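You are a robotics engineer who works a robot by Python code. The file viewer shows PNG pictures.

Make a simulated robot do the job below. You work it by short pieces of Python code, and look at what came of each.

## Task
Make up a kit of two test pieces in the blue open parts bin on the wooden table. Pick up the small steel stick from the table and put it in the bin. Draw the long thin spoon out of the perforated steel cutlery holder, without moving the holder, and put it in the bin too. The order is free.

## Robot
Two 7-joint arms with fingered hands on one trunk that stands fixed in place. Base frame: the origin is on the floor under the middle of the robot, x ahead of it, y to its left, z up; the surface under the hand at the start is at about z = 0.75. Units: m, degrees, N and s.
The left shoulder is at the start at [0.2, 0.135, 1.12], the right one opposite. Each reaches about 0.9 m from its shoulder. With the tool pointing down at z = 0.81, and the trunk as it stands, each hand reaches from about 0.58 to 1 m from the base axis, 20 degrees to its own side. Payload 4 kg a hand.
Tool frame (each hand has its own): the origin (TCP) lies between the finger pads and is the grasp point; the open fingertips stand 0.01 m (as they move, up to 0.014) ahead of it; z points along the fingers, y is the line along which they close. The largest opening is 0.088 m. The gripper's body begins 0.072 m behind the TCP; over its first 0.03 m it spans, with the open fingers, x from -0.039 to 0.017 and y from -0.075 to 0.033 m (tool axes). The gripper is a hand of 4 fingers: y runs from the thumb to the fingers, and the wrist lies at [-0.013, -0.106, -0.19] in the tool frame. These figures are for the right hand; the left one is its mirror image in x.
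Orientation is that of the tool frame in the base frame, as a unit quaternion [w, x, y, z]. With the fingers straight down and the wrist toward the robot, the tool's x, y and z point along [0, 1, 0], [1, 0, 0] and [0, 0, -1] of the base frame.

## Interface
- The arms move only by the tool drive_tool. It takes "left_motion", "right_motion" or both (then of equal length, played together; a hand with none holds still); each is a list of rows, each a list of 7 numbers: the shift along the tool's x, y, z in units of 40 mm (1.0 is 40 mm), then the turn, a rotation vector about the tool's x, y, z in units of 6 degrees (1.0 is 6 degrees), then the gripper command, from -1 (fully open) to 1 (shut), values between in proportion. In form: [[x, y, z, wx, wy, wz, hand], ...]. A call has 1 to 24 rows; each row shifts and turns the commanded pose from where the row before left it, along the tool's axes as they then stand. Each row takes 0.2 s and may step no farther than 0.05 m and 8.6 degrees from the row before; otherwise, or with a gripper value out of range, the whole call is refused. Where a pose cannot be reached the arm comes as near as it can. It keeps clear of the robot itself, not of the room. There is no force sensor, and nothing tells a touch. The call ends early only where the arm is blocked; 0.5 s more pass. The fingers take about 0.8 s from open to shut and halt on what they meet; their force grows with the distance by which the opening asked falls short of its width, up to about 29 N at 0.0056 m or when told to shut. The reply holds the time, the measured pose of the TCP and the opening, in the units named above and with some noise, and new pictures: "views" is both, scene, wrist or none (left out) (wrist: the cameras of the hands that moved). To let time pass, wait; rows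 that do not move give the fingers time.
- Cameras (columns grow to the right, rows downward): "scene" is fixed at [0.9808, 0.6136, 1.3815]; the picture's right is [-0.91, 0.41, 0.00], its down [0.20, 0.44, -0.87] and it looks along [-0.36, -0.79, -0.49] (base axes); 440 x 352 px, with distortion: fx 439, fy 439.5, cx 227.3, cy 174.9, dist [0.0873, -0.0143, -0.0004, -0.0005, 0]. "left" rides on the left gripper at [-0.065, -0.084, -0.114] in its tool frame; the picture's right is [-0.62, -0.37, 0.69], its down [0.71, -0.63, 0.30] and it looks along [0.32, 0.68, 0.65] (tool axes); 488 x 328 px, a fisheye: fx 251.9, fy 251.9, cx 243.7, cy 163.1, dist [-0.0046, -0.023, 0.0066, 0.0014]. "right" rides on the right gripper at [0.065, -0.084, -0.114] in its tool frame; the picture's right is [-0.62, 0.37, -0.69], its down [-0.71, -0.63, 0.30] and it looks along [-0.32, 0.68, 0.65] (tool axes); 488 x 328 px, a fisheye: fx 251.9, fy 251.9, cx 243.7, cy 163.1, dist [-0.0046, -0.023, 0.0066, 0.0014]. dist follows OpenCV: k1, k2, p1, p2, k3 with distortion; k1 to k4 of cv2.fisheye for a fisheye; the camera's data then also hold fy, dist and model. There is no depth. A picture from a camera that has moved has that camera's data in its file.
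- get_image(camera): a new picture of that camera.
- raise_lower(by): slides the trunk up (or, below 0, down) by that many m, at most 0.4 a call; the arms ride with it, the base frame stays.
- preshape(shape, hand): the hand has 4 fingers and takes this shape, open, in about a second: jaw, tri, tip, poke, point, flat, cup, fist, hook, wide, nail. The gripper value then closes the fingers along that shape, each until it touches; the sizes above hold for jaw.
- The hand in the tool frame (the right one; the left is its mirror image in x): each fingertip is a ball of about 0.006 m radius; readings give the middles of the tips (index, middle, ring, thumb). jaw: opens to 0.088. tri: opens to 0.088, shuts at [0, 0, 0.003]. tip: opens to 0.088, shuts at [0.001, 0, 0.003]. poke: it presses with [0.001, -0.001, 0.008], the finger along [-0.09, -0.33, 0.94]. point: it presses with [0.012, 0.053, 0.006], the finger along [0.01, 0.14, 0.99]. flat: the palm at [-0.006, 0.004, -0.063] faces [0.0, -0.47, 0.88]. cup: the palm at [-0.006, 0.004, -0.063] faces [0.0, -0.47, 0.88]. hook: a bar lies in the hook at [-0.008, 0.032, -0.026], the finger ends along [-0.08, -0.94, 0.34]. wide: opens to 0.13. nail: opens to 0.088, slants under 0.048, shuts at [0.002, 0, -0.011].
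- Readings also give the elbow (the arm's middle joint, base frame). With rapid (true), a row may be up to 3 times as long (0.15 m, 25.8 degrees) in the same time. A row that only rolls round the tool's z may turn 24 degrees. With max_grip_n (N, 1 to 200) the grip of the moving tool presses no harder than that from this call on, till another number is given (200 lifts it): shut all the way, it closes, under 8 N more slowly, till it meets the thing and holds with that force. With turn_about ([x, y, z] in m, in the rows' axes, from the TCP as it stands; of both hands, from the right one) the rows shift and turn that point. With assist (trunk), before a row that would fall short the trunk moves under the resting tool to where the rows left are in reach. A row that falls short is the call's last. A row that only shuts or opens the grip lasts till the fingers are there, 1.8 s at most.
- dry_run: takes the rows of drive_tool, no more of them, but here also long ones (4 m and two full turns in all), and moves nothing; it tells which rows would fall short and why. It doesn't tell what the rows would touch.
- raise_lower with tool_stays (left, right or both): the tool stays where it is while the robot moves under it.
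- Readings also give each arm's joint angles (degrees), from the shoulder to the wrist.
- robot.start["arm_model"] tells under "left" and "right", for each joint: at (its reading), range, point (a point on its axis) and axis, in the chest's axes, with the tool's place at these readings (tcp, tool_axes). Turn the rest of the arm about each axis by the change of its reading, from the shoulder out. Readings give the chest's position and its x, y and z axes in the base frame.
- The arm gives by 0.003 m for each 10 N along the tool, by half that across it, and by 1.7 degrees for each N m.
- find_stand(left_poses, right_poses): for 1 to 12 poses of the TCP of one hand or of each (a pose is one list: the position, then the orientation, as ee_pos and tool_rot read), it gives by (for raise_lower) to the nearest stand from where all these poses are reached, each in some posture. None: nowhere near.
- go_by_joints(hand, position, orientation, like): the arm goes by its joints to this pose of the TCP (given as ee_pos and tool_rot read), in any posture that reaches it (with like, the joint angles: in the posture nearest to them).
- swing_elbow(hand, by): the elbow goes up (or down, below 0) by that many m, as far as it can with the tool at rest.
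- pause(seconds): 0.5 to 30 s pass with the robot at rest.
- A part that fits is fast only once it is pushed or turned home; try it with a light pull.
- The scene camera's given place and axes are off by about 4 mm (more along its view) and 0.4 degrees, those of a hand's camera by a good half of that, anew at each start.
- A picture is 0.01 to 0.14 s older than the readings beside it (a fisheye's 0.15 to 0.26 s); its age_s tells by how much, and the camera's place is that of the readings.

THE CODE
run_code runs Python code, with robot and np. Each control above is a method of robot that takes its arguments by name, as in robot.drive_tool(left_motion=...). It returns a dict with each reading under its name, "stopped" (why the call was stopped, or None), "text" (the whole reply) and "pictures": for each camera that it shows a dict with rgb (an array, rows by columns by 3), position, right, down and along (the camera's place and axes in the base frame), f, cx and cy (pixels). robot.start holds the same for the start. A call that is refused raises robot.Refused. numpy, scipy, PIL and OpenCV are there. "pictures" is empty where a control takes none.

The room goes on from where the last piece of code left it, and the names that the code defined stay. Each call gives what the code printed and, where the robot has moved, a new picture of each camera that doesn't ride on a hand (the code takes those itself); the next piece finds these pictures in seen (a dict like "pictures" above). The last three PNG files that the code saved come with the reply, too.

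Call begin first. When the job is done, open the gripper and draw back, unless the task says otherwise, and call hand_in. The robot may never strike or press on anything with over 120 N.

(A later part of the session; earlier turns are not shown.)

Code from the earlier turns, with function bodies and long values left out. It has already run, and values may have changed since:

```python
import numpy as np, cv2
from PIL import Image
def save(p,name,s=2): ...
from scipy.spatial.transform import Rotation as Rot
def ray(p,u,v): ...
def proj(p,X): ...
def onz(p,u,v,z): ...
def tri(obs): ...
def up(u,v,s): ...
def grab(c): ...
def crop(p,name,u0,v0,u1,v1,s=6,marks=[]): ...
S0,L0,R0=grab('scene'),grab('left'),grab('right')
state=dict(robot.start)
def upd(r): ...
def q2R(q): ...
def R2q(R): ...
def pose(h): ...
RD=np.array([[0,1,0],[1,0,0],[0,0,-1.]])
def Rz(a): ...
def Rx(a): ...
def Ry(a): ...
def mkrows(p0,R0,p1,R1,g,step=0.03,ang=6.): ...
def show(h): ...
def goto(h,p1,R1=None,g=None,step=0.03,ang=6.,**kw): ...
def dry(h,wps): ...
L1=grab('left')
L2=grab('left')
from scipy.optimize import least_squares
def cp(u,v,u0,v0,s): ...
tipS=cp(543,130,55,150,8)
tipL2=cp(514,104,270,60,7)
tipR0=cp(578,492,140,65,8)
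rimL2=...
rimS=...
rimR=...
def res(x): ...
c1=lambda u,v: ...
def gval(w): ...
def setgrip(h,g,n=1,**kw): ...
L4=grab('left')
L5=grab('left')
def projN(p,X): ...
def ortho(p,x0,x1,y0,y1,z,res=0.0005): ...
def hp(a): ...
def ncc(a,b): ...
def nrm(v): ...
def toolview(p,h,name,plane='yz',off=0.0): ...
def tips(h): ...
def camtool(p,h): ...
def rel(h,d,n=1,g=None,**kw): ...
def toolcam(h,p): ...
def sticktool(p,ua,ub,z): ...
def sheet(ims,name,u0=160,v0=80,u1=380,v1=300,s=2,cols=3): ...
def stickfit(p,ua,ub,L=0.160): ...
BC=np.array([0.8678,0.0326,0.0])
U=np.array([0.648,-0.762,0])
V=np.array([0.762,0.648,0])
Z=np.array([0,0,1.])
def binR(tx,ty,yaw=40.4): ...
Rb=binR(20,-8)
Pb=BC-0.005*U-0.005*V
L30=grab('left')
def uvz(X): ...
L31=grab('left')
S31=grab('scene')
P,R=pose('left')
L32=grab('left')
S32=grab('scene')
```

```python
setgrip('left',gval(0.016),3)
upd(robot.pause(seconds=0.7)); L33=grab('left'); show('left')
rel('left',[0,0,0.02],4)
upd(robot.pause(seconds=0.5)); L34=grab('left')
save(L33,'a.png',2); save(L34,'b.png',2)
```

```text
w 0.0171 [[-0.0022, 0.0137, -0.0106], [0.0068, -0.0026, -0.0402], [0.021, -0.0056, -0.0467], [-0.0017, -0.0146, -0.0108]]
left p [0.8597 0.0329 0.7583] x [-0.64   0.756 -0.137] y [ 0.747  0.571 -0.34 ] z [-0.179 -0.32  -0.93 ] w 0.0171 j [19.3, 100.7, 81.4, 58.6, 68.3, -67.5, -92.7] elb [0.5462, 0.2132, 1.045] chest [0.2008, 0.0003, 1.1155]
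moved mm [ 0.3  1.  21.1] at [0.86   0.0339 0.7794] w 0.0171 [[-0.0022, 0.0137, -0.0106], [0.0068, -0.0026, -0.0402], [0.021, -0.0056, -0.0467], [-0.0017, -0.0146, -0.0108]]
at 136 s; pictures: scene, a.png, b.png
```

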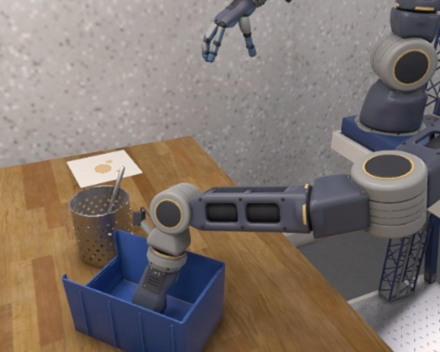

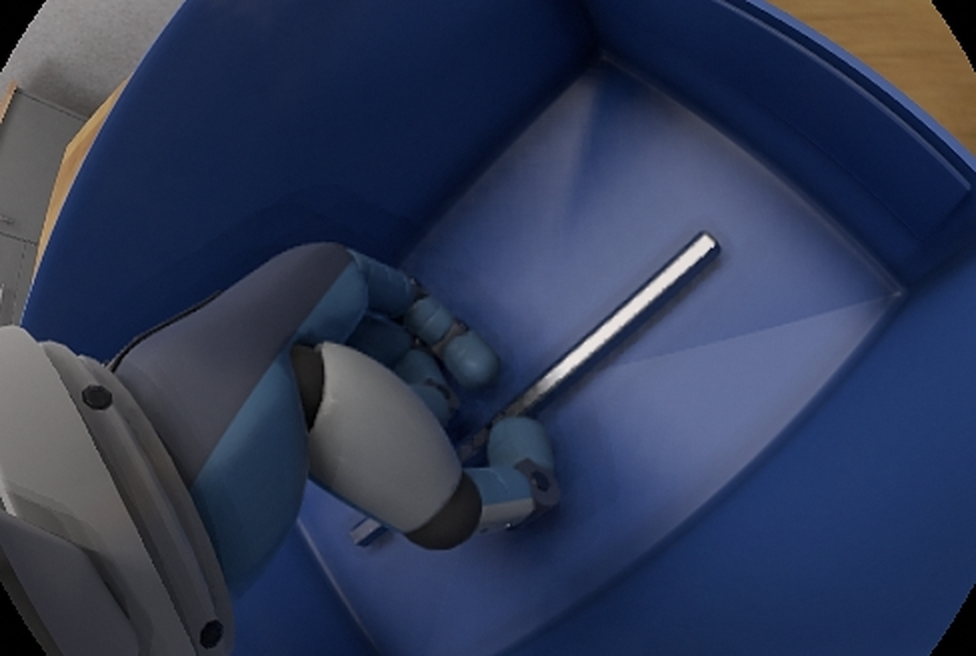

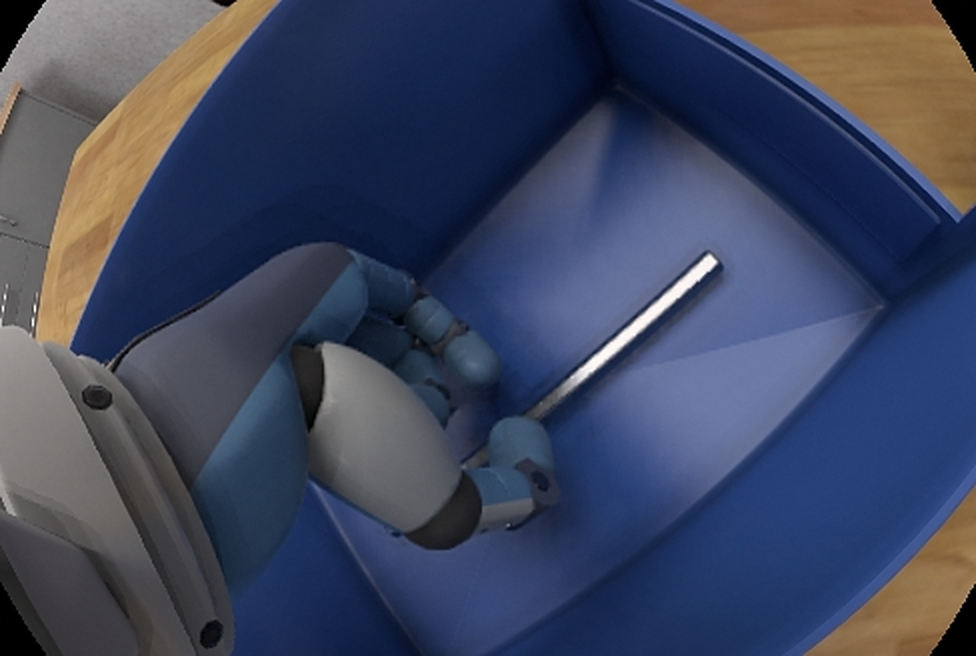

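```python
goto('left',Pb+0.93*Z,Rb,step=0.015)
upd(robot.pause(seconds=0.5)); L35=grab('left')
print('stick',uvz(onz(L34,*up(713,258,2),0.757)),uvz(onz(L33,*up(357,538,2),0.757)),uvz(onz(L33,*up(711,240,2),0.757)))
dry('left',[([0.85,-0.02,0.97],Rb),([0.845,-0.105,0.97],Rb)])
save(L35,'a.png',2)
```

```text
err mm [-1.1 -0.9 -3.7] deg [-0.2 -0.2  0.4]
stick [ 0.0741 -0.0099  0.757 ] [-0.0825  0.      0.757 ] [ 0.0758 -0.0093  0.757 ]
2 every row is in reach
left fingertips at the last pose, as now bent (base frame): [[0.859, -0.094, 0.977], [0.846, -0.088, 1.009], [0.836, -0.077, 1.014], [0.838, -0.111, 0.987]]
at 140 s; pictures: scene, a.png
```

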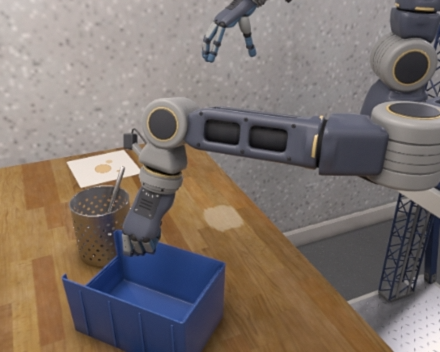

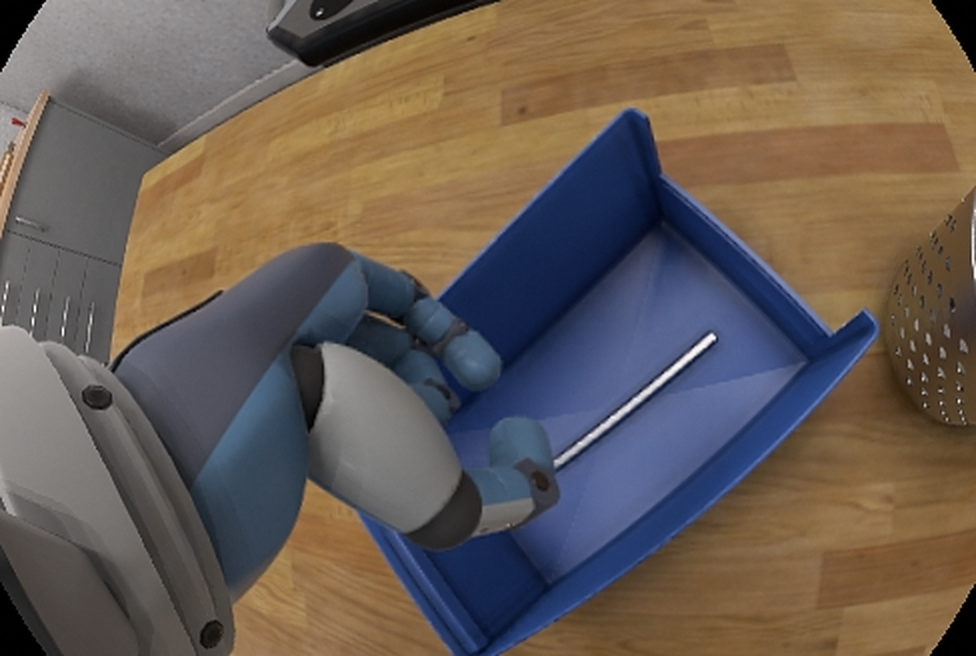

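```python
goto('left',[0.85,-0.02,0.97],Rb,step=0.02)
goto('left',[0.845,-0.105,0.97],Rb,step=0.02); show('left')
upd(robot.pause(seconds=0.5)); L36=grab('left'); print(L36['position'])
save(L36,'a.png',2)
crop(L36,'b.png',270,90,430,250,6)
```

```text
err mm [1.3 1.2 1.3] deg [ 0.1  0.2 -0. ]
err mm [ 0.6 -0.7 -1. ] deg [ 0.  -0.2 -0.2]
left p [ 0.8456 -0.1057  0.969 ] x [-0.639  0.756 -0.141] y [ 0.75   0.57  -0.335] z [-0.173 -0.32  -0.931] w 0.0171 j [5.4, 84.1, 90.2, 56.7, 77.4, -85.8, -86.9] elb [0.5563, 0.1352, 1.1597] chest [0.203, 0.0001, 1.1224]
[ 0.8414 -0.1654  1.1116]
at 143 s; pictures: scene, a.png, b.png
```

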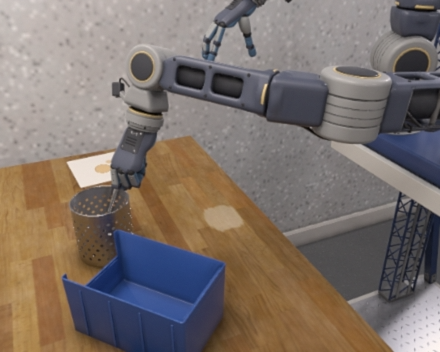

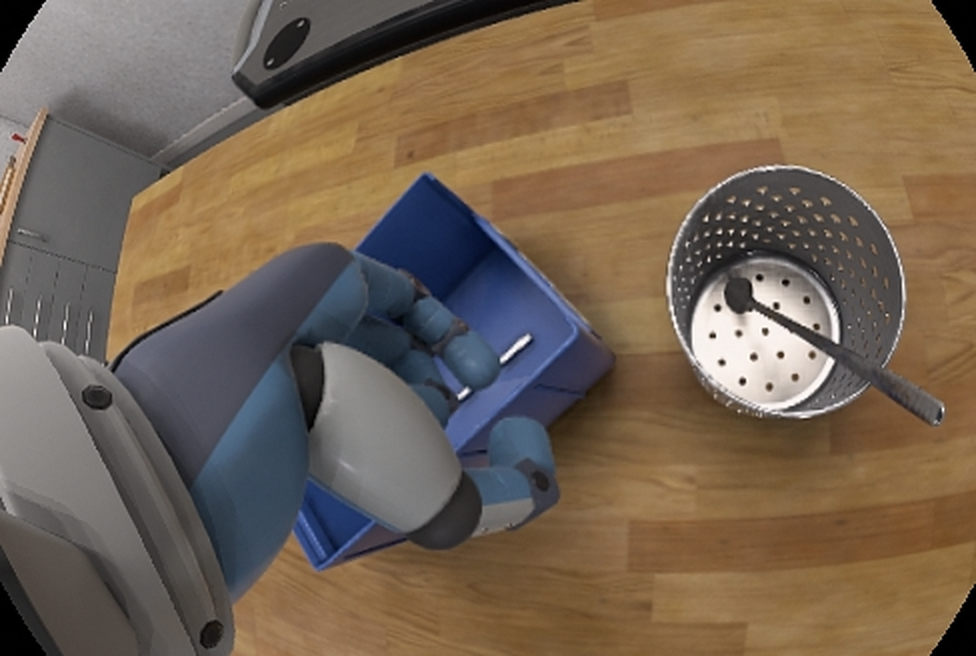

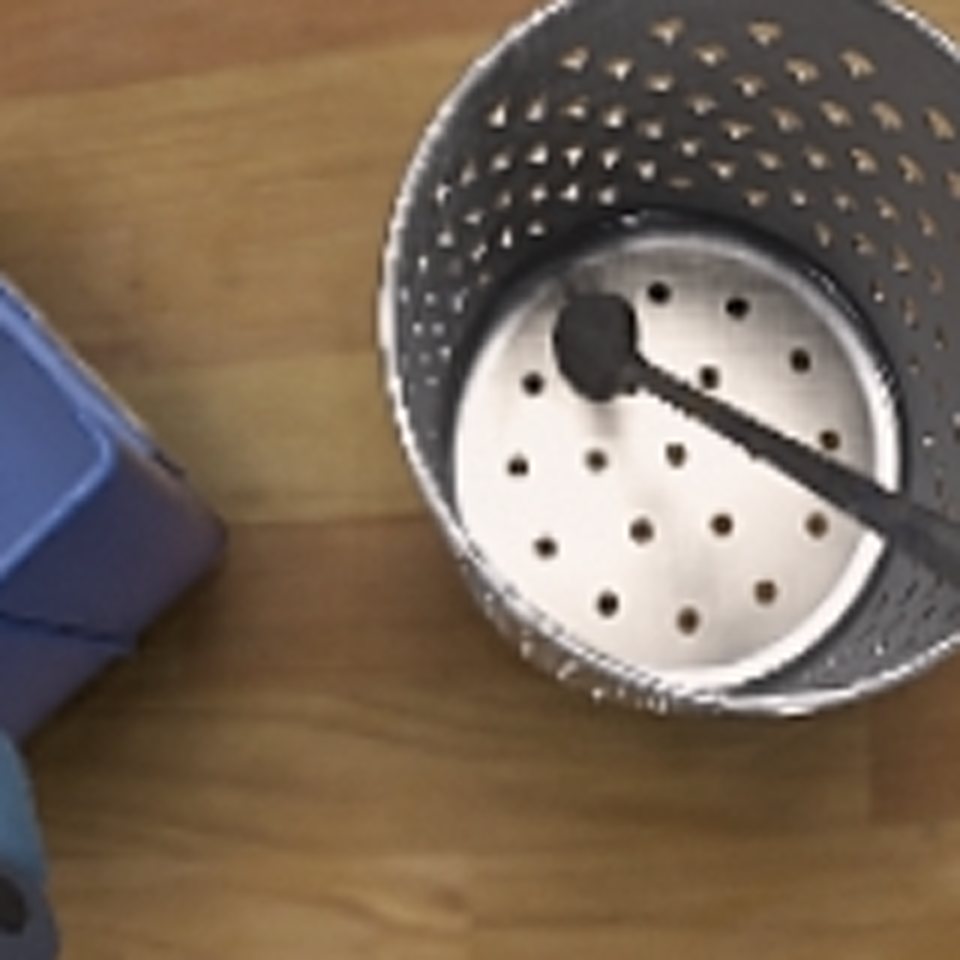

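```python
crop(L36,'a.png',330,75,480,225,7)
crop(L4,'b.png',145,55,205,115,14)
crop(L5,'c.png',95,30,155,90,14)
```

```text
at 143 s; pictures: a.png, b.png, c.png
```

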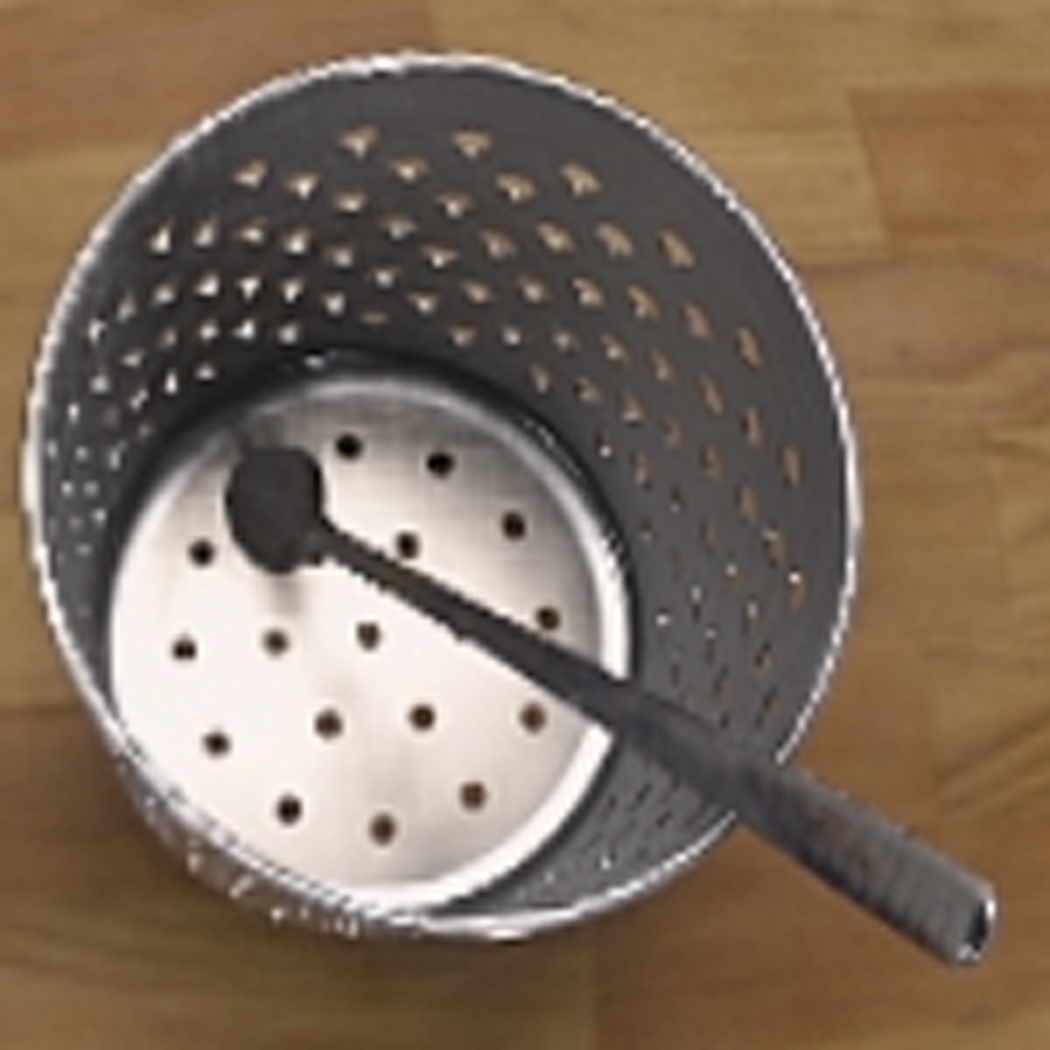

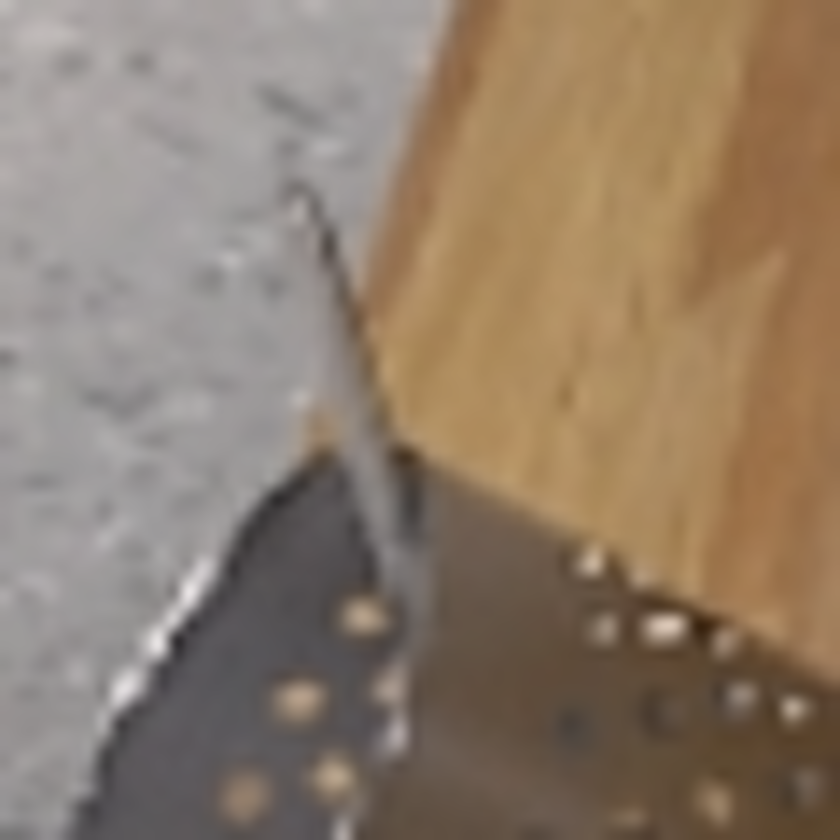

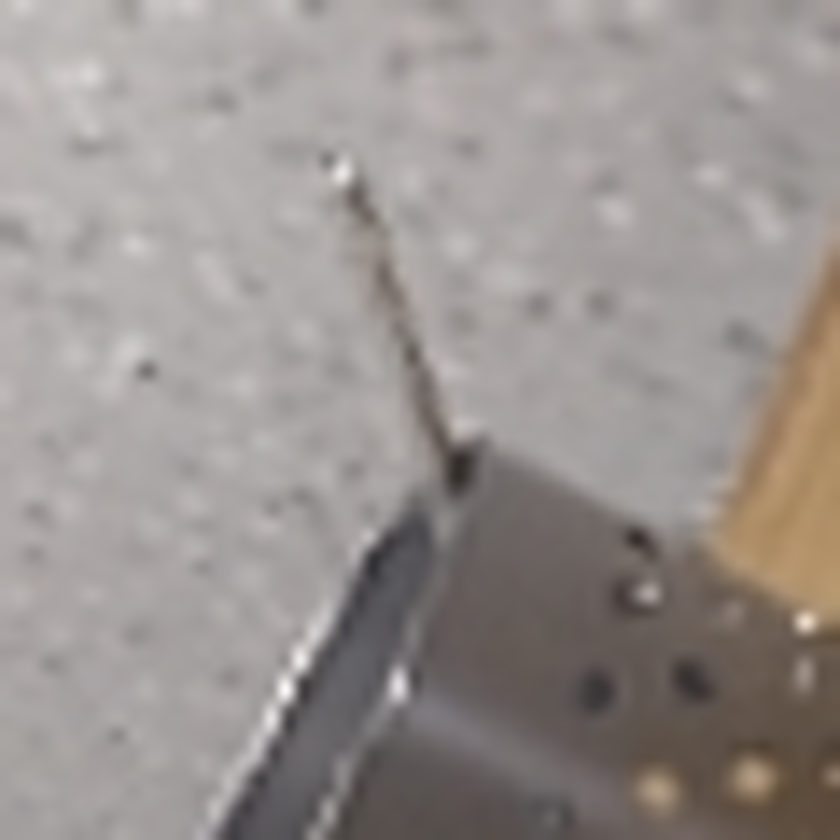

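```python
c36=lambda u,v: cp(u,v,330,75,7)
t36=c36(980,932); t4=cp(293,188,145,55,14); t5=cp(338,165,95,30,14)
tip,e=tri([(L36,*t36),(L2,*tipL2),(L4,*t4),(L5,*t5)]); print('tip',tip,e)
print(tri([(L36,*t36),(L2,*tipL2),(L4,*t4),(L5,*t5),(S0,*tipS),(R0,*tipR0)]))
rim36=[c36(u,v) for u,v in [(420,60),(600,100),(760,240),(850,480),(820,690),(660,875),(500,933),(300,890),(110,730),(30,480),(90,255),(230,115)]]
def res(x):
    o=[]
    for p,pts in [(L2,rimL2),(L36,rim36),(S0,rimS),(R0,rimR)]:
        for u,v in pts: o.append((np.linalg.norm(onz(p,u,v,x[2])[:2]-x[:2])-x[3])*(1 if p is L2 or p is L36 else 0.3))
    return o
s=least_squares(res,[0.9,-0.2,0.885,0.06]); print(s.x,np.round(np.array(s.fun)*1000,1))
HC=s.x
bowl=onz(L36,*c36(235,480),0.757); print('bowl tip',bowl,np.linalg.norm(tip-bowl),'dir',nrm(tip-bowl))
print('floor centre',onz(L36,*c36(369,634),0.756))
rimc=onz(L36,*c36(757,795),HC[2]+0.002); print('rim contact',rimc,nrm(tip-rimc),np.linalg.norm(tip-rimc))
for a,b,z in [((990,878),(950,963),0.926),((780,765),(735,825),0.888),((320,465),(265,570),0.77)]:
    pa,pb=onz(L36,*c36(*a),z),onz(L36,*c36(*b),z); print('width',np.linalg.norm(pa-pb),nrm(pa-pb))
```

```text
tip [ 0.8331 -0.2623  0.922 ] [array([3.3, 0.6]), array([0.8, 1.7]), array([-0.2,  0.5]), array([-0.3,  0. ])]
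(array([ 0.8335, -0.26  ,  0.9245]), [array([2.2, 0.4]), array([0. , 2.1]), array([-1.7,  0.9]), array([-1.9,  0.4]), array([1.1, 1.1]), array([0.7, 3.2])])
[ 0.8963 -0.2067  0.8898  0.0569] [ 2.3  2.4  0.5 -0.3 -1.1 -1.5 -2.  -1.7 -1.1  0.5  0.5  1.5  0.3 -0.2
 -1.7 -2.1 -1.6 -1.2  0.1 -0.1  0.9  1.5  1.1  0.5  1.3  0.2 -0.5 -1.
 -1.   0.2  1.   1.2  1.6  1.5  1.3  1.3  1.4 -0.2  0.1  0.  -0.2  0.4
  0.5]
bowl tip [ 0.9316 -0.181   0.757 ] 0.208636369786739 dir [-0.472  -0.3896  0.7909]
floor centre [ 0.8984 -0.2057  0.756 ]
rim contact [ 0.8528 -0.2409  0.8918] [-0.4692 -0.5104  0.7207] 0.041931648874867555
width 0.01007371388965035 [ 0.8138 -0.5812  0.    ]
width 0.009866767861757216 [ 0.6832 -0.7302  0.    ]
width 0.023680042016914423 [ 0.826  -0.5637  0.    ]
at 143 s; pictures: none, as the robot has not moved
```

```python
tip=np.array([0.8333,-0.261,0.9245]); d=nrm(tip-bowl); t=nrm(np.cross(Z,d)); n=np.cross(d,t)
if n[2]<0: n=-n
print('d',d,'t',t,'n',n)
def graspR(beta,d=d,n=n,t=t):
    b=np.radians(beta); z=-d*np.cos(b)+t*np.sin(b); return np.c_[np.cross(n,z),n,z]
Rg=graspR(-20); print(Rg, Rg.T@(-d))
G=tip-0.022*d; Tg=G-Rg@[0.0005,0,0.003]; print(G,Tg)
def camera_pose(h,Cpos,target,pix,Rref):
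    q=toolcam(h,L36); o,r=ray(q,*pix); a=Rref@r; b=nrm(np.array(target)-Cpos)
    ax=np.cross(a,b); R=Rot.from_rotvec(nrm(ax)*np.arctan2(np.linalg.norm(ax),a@b)).as_matrix()@Rref
    return np.array(Cpos)-R@q['position'],R
Po,Ro=camera_pose('left',tip-0.27*t+[0,0,0.0]+0.05*d,tip-0.03*d,(270,75),Rz(-51)@RD); print(Po,Ro,uvz(Po),Po+Ro@[0.013,-0.106,-0.19])
dry('left',[([0.80,0.0,1.02],Rz(0)@RD),(Po+[0,0,0.07],Ro),(Po,Ro)])
dry('right',[(Tg+0.10*d,Rg),(Tg,Rg)])
```

```text
d [-0.4681 -0.3808  0.7974] t [ 0.6311 -0.7757  0.    ] n [0.6186 0.5033 0.6034]
[[-0.7531  0.6186  0.224 ]
 [ 0.5987  0.5033  0.6231]
 [ 0.2727  0.6034 -0.7493]] [-0.342   0.      0.9397]
[ 0.8436 -0.2526  0.907 ] [ 0.8433 -0.2548  0.9091]
[ 0.7765 -0.0978  0.8953] [[ 0.6599  0.6764  0.327 ]
 [ 0.7478 -0.6337 -0.1983]
 [ 0.0731  0.3753 -0.924 ]] [ 0.0402 -0.1541  0.8953] [0.6512 0.0167 1.032 ]
5 every row is in reach
left fingertips at the last pose, as now bent (base frame): [[0.78, -0.106, 0.912], [0.765, -0.083, 0.933], [0.77, -0.069, 0.94], [0.76, -0.088, 0.901]]
3 every row is in reach
right fingertips at the last pose, as now bent (base frame): [[0.87, -0.225, 0.94], [0.882, -0.233, 0.936], [0.892, -0.243, 0.935], [0.813, -0.279, 0.88]]
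at 143 s; pictures: scene
```

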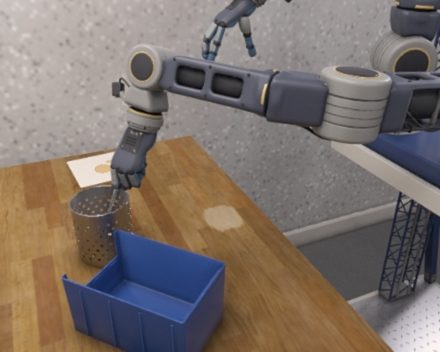

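```python
Po=Po-0.02*t+[0,0,0.01]
goto('left',[0.80,0.0,1.02],Rz(0)@RD,step=0.025)
goto('left',Po+[0,0,0.07],Ro,step=0.025); goto('left',Po,Ro,step=0.02); show('left')
upd(robot.preshape(shape='tip',hand='right')); setgrip('right',gval(0.034),3)
goto('right',Tg+0.10*d,Rg,step=0.02,ang=5); show('right')
goto('right',Tg+0.05*d,Rg,step=0.015); show('right')
upd(robot.pause(seconds=0.5)); L40=grab('left'); R40=grab('right'); S40=grab('scene')
tp=tips('right'); print(tp)
crop(L40,'a.png',0,0,488,328,2,marks=[tip,G,tp[0],tp[3]])
crop(R40,'b.png',0,0,488,328,2,marks=[tip,G,tp[0],tp[3]])
crop(S40,'c.png',50,90,210,270,5,marks=[tip,tp[0],tp[3]])
```

```text
err mm [-1.3  0.8  2.1] deg [-0.2  0.5  0.2]
err mm [-1.4 -0.1  0.9] deg [-0.  -0.3  0.1]
err mm [ 1.1 -0.8 -1.2] deg [-0.1 -0.4  0.1]
left p [ 0.765  -0.0831  0.9041] x [0.659 0.749 0.076] y [ 0.675 -0.632  0.381] z [ 0.333 -0.2   -0.921] w 0.0171 j [37.4, 96.7, 82.8, 109.0, 34.5, -40.9, -127.6] elb [0.5044, 0.3252, 1.0706] chest [0.202, -0.0002, 1.1187]
w 0.0336 [[0.0001, 0.0226, 0.0031], [-0.0078, -0.0033, -0.0392], [-0.0209, -0.0061, -0.046], [-0.0002, -0.0234, 0.0028]]
err mm [-0.1 -1.   0.2] deg [-0.   0.1  0.4]
right p [ 0.7964 -0.2939  0.989 ] x [-0.757  0.593  0.274] y [0.616 0.508 0.602] z [ 0.218  0.624 -0.75 ] w 0.0336 j [37.0, 63.0, 5.2, 68.7, 75.8, 78.3, -114.0] elb [0.4725, -0.3374, 1.2511] chest [0.2024, -0.0005, 1.1187]
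err mm [0.6 0.  2.3] deg [-0.1  0.2 -0.1]
right p [ 0.8205 -0.2738  0.9512] x [-0.75   0.601  0.274] y [0.622 0.503 0.6  ] z [ 0.222  0.621 -0.752] w 0.0336 j [34.6, 68.6, 6.4, 64.5, 77.0, 75.0, -114.8] elb [0.4913, -0.3283, 1.2148] chest [0.2024, -0.0004, 1.1187]
[[ 0.8352 -0.2604  0.9625]
 [ 0.8156 -0.3045  0.9767]
 [ 0.8222 -0.318   0.9765]
 [ 0.8067 -0.284   0.9351]]
at 156 s; pictures: scene, a.png, b.png, c.png
```

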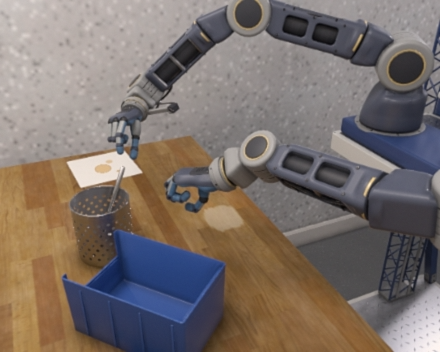

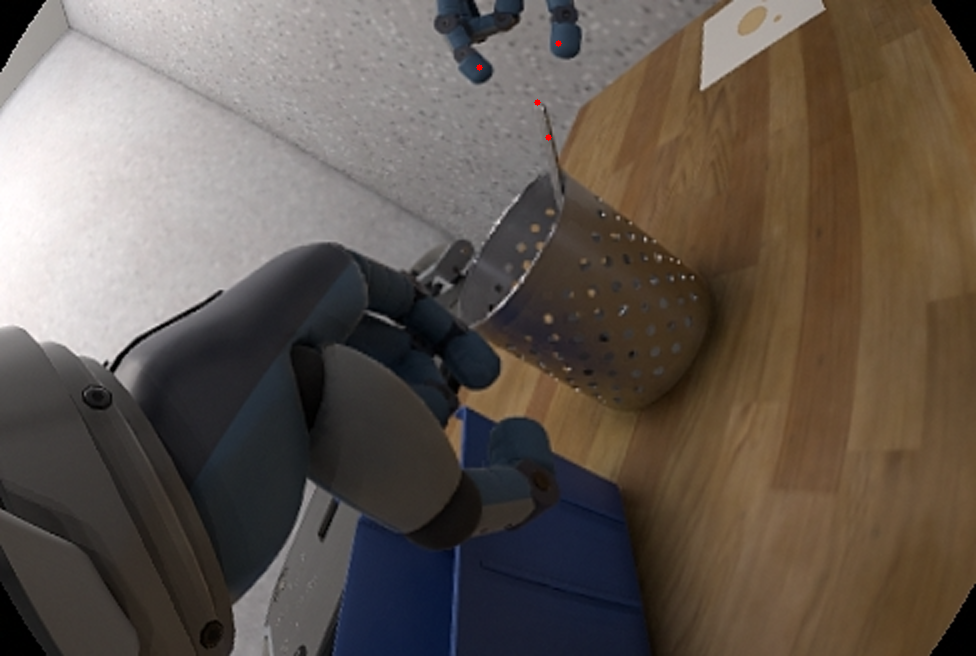

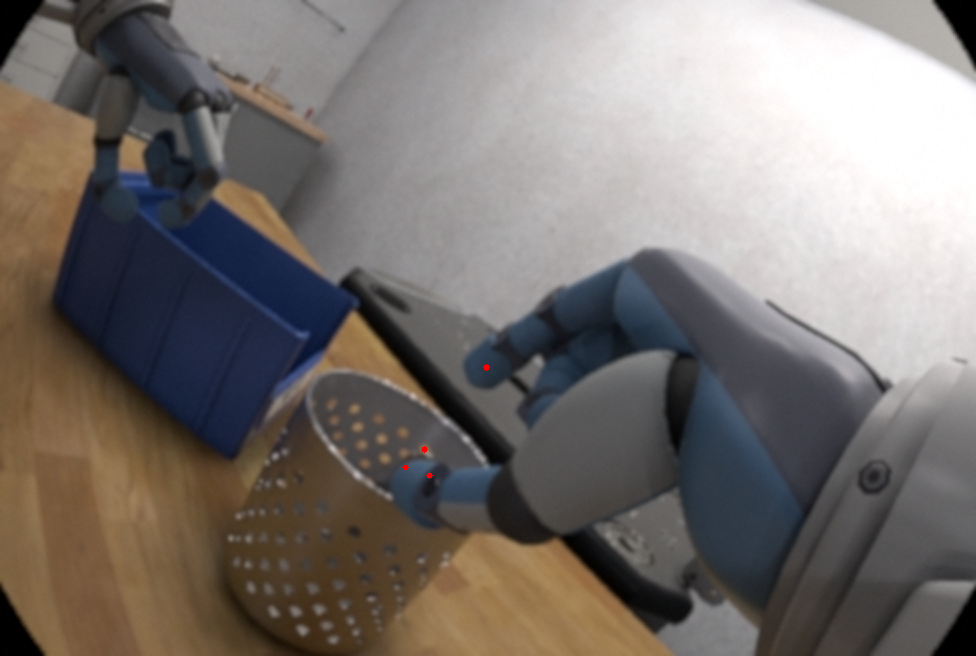

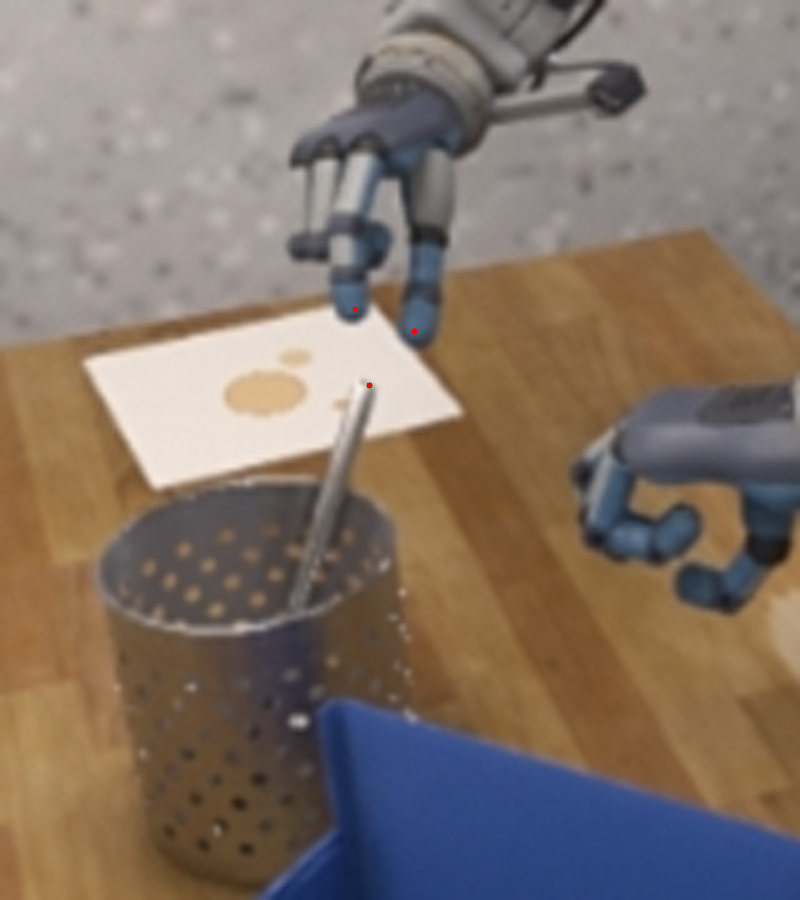

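```python
goto('right',Tg+0.02*d,Rg,step=0.008)
upd(robot.pause(seconds=0.5)); L41=grab('left'); R41=grab('right'); S41=grab('scene'); tp41=tips('right'); P41=pose('right')
goto('right',Tg,Rg,step=0.005); show('right')
upd(robot.pause(seconds=0.5)); L42=grab('left'); R42=grab('right'); S42=grab('scene')
tp=tips('right'); print(tp,state['right_fingertips'])
def c2(p,u0,v0,u1,v1,s):
    return cv2.resize(np.asarray(p['rgb']).astype(np.uint8)[v0:v1,u0:u1],None,fx=s,fy=s,interpolation=cv2.INTER_CUBIC)
def side(l,name): Image.fromarray(np.hstack(l)).save(name)
side([c2(p,225,20,305,110,8) for p in (L41,L42)],'a.png')
side([c2(p,180,160,270,270,7) for p in (R41,R42)],'b.png')
side([c2(p,100,140,150,210,12) for p in (S41,S42)],'c.png')
```

```text
err mm [ 0.2  1.5 -1.2] deg [ 0.2 -0.4 -0.2]
err mm [-2.2 -0.1 -0.9] deg [-0.2 -0.2 -0.2]
right p [ 0.8411 -0.2549  0.9082] x [-0.752  0.602  0.267] y [0.618 0.503 0.604] z [ 0.229  0.62  -0.751] w 0.0336 j [32.2, 75.4, 7.3, 57.6, 77.5, 72.8, -114.8] elb [0.5069, -0.3221, 1.1746] chest [0.2025, -0.0004, 1.1186]
[[ 0.8557 -0.2419  0.9198]
 [ 0.8359 -0.2858  0.9339]
 [ 0.8424 -0.2993  0.9339]
 [ 0.8274 -0.2654  0.8922]] [[0.0001, 0.0226, 0.0031], [-0.0078, -0.0033, -0.0392], [-0.0209, -0.0061, -0.046], [-0.0002, -0.0234, 0.0028]]
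at 160 s; pictures: scene, a.png, b.png, c.png
```

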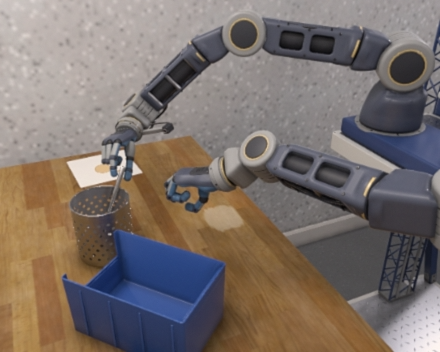

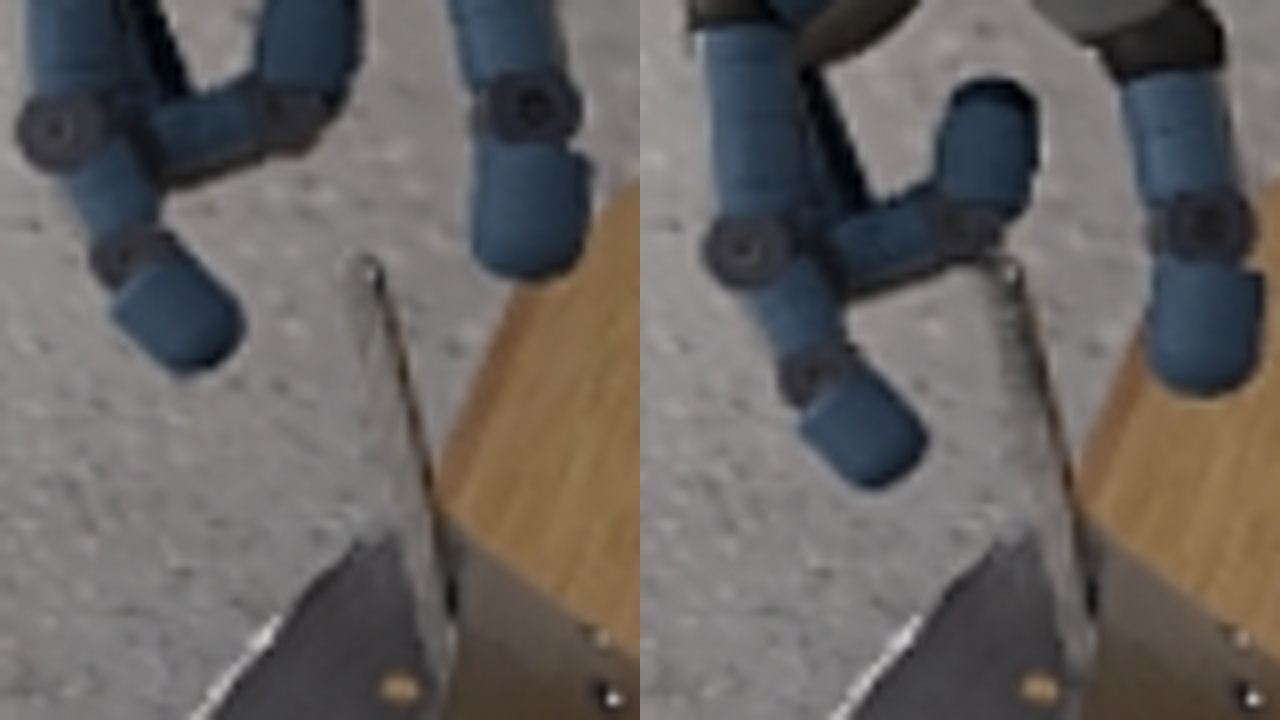

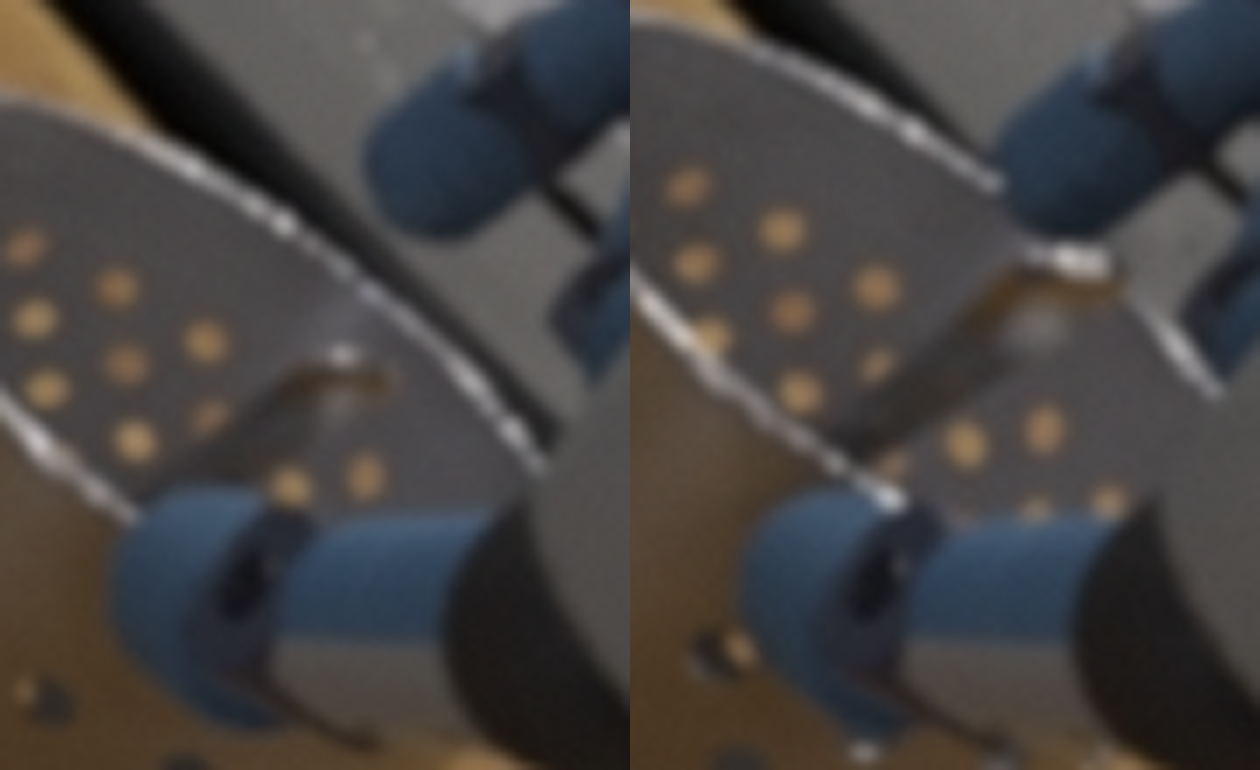

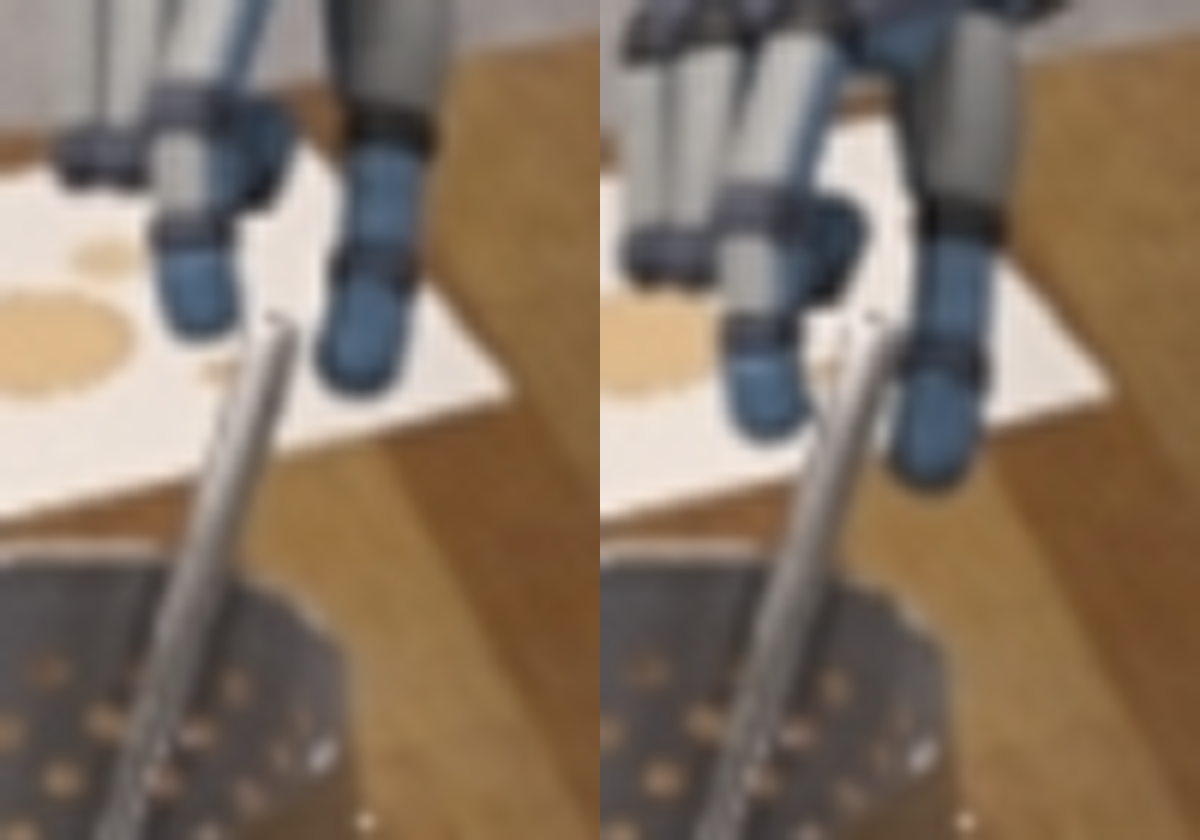

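```python
cl=lambda u,v: cp(u,v,225,20,8); cr=lambda u,v: cp(u,v,180,160,7); cs=lambda u,v: cp(u,v,100,140,12)
P,R=pose('right')
for cams in ['LR','LRS','RS','LS']:
    out=[]
    for a,b,c in [((237,440),(435,168),(168,398)),((563,345),(220,595),(332,450)),((360,262),(440,268),(275,320))]:
        ob={'L':(L42,*cl(*a)),'R':(R42,*cr(*b)),'S':(S42,*cs(*c))}
        X,e=tri([ob[k] for k in cams]); out.append(X)
    mid=(out[0]+out[1])/2; dd=mid-out[2]
    print(cams,'idx',R.T@(out[0]-P),'th',R.T@(out[1]-P),'tip',R.T@(out[2]-P),' mid-tip along -d,n,t',np.array([-dd@d,dd@n,dd@t]))
# lateral offsets seen in single views
def off(p,f,i,th,s0,s1):
    m=(np.array(f(*i))+f(*th))/2; a=np.array(f(*s0)); b=np.array(f(*s1)); e=nrm(b-a); nn=np.array([-e[1],e[0]])
    J=np.array([(proj(p,G+0.001*v)-proj(p,G))@nn for v in (n,t)]); print('px off',(m-a)@nn,'per mm n,t',J)
off(L42,cl,(237,440),(563,345),(360,262),(428,560))
off(S42,cs,(168,398),(332,450),(275,320),(190,560))
```

```text
LR idx [-0.0003  0.0256  0.0039] th [-0.0019 -0.0244  0.0034] tip [ 0.0055  0.0008 -0.0155]  mid-tip along -d,n,t [ 0.0203 -0.0002 -0.0002]
LRS idx [-0.0007  0.0259  0.0024] th [-0.0011 -0.0245  0.002 ] tip [ 0.0049  0.0012 -0.0167]  mid-tip along -d,n,t [ 0.0198 -0.0005 -0.0008]
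RS idx [-0.0006  0.0255  0.0012] th [-0.001  -0.0254  0.0006] tip [ 0.005   0.0012 -0.0175]  mid-tip along -d,n,t [ 0.0193 -0.0011 -0.0007]
LS idx [-0.0017  0.026   0.0018] th [-0.0004 -0.0237  0.0019] tip [ 0.0035  0.0011 -0.0174]  mid-tip along -d,n,t [ 0.0197  0.0001 -0.0021]
px off -1.2456653554304793 per mm n,t [0.8587 0.0301]
px off -0.9295351803673012 per mm n,t [0.277  0.3809]
at 160 s; pictures: none, as the robot has not moved
```

```python
rel('right',0.0022*n+0.0008*t-0.002*d,2)
setgrip('right',gval(0.014),3)
upd(robot.pause(seconds=0.5)); L43=grab('left')
setgrip('right',1.0,1,max_grip_n=15)
for i in range(3):
    upd(robot.pause(seconds=0.5)); print(state['right_grip_width'],state['right_fingertips'],state['right_ee_pos'])
L44=grab('left'); R44=grab('right'); S44=grab('scene')
side([c2(p,225,20,305,110,8) for p in (L43,L44)],'a.png')
side([c2(p,150,130,300,300,5) for p in (R44,)],'b.png')
side([c2(p,60,130,150,275,6) for p in (S42,S44)],'c.png')
```

```text
moved mm [ 3.2  2.  -0.9] at [ 0.8443 -0.2532  0.9076] w 0.0336 [[0.0001, 0.0226, 0.0031], [-0.0078, -0.0033, -0.0392], [-0.0209, -0.0061, -0.046], [-0.0002, -0.0234, 0.0028]]
w 0.0121 [[-0.0001, 0.0138, 0.0033], [-0.007, -0.0034, -0.039], [-0.0214, -0.006, -0.047], [0.0004, -0.015, 0.003]]
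w 0.0001 [[0.0019, 0.0052, 0.0043], [-0.0068, -0.0032, -0.0399], [-0.0214, -0.006, -0.047], [0.0001, -0.0058, 0.0035]]
0.0001 [[0.0014, 0.0046, 0.0029], [-0.0072, -0.003, -0.0442], [-0.0216, -0.0057, -0.0507], [-0.0022, -0.0041, 0.0012]] [0.8443, -0.2534, 0.9077]
0.0001 [[0.0014, 0.0046, 0.0029], [-0.0071, -0.0035, -0.0481], [-0.0208, -0.0055, -0.0531], [-0.0003, -0.0037, 0.0022]] [0.8443, -0.2534, 0.9077]
0.0001 [[0.0014, 0.0046, 0.0029], [-0.0071, -0.0019, -0.0489], [-0.0212, -0.0042, -0.0553], [-0.0003, -0.0037, 0.0022]] [0.8443, -0.2534, 0.9077]
at 165 s; pictures: scene, a.png, b.png, c.png
```

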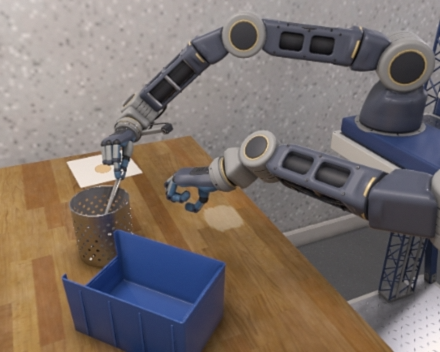

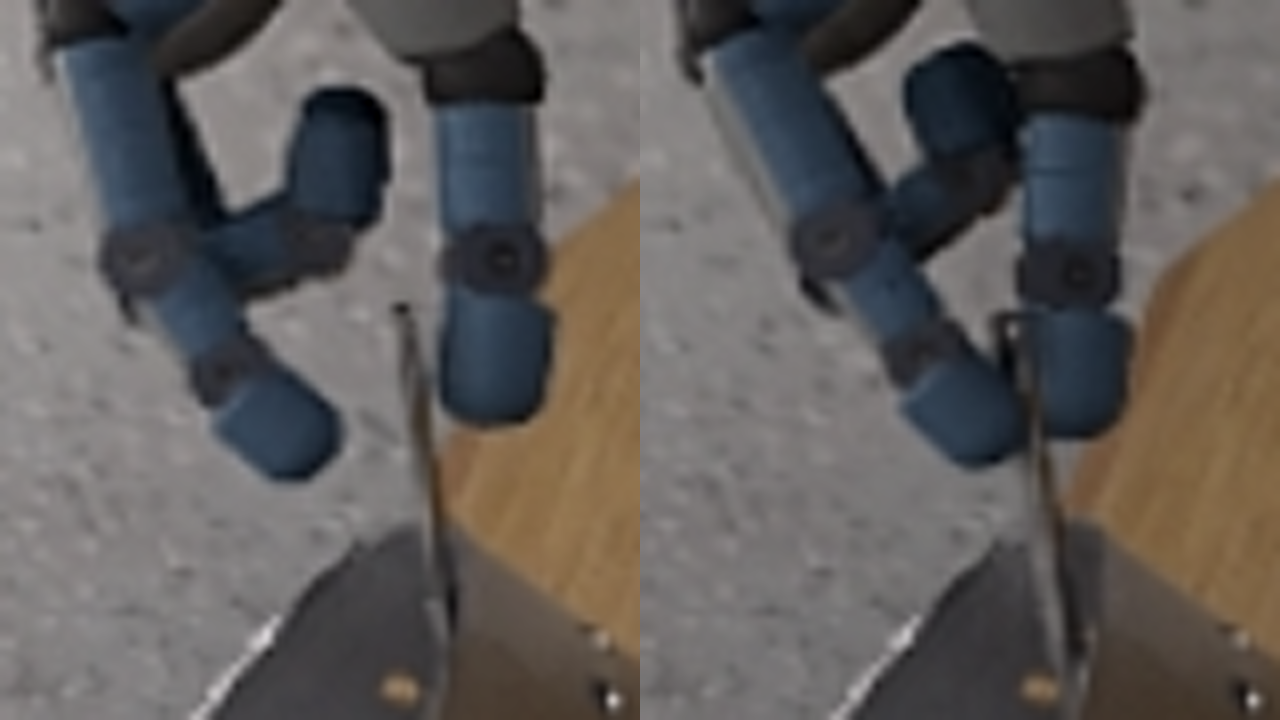

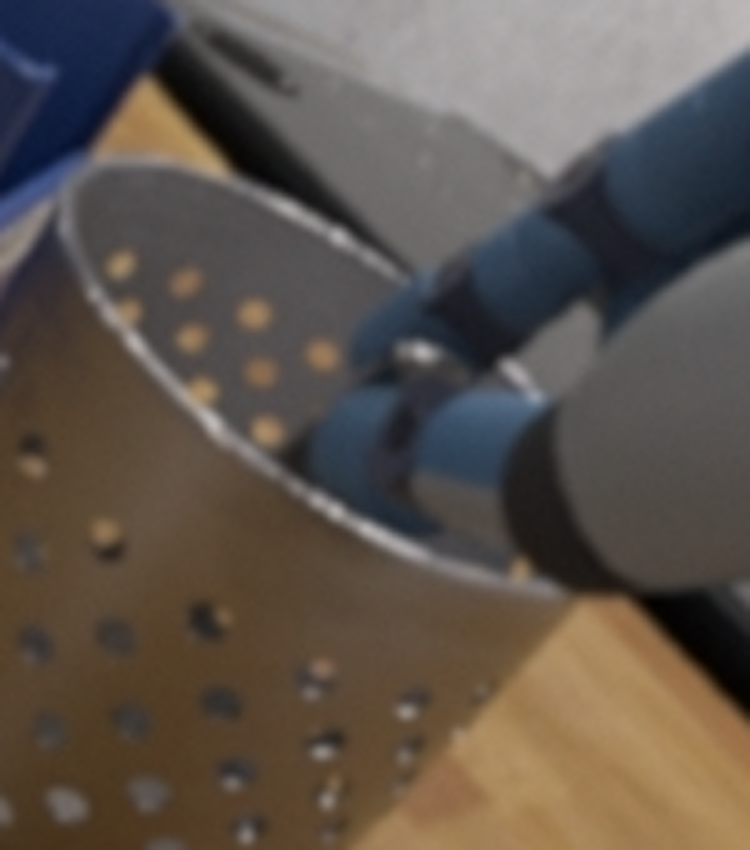

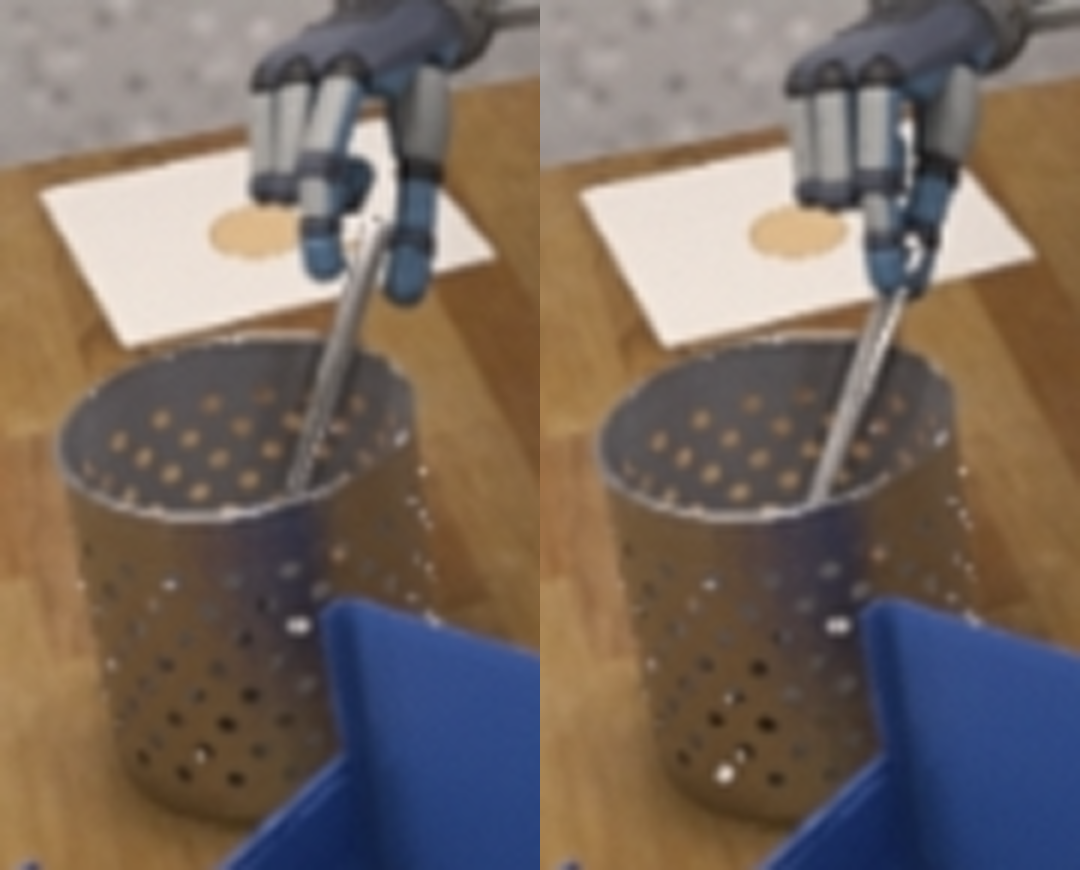

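```python
P,R=pose('right')
X,e=tri([(L44,*cl(368,315)),(R44,*cp(420,355,150,130,5))]); print('tip in tool',R.T@(X-P),e)
rel('right',[0,0,0.012],4)
upd(robot.pause(seconds=0.7))
L45=grab('left'); R45=grab('right'); S45=grab('scene')
side([c2(p,225,10,305,120,7) for p in (L44,L45)],'a.png')
side([c2(p,150,130,300,300,4) for p in (R44,R45)],'b.png')
side([c2(p,60,130,150,275,6) for p in (S44,S45)],'c.png')
```

```text
tip in tool [ 0.0071 -0.0008 -0.0098] [array([0.5, 0.2]), array([ 0.7, -0.7])]
moved mm [ 0.7 -2.1 12.8] at [ 0.845  -0.2555  0.9205] w 0.0001 [[0.0014, 0.0046, 0.0029], [-0.0071, -0.0019, -0.0489], [-0.0202, -0.0032, -0.0556], [-0.0003, -0.0036, 0.0021]]
at 167 s; pictures: scene, a.png, b.png, c.png
```

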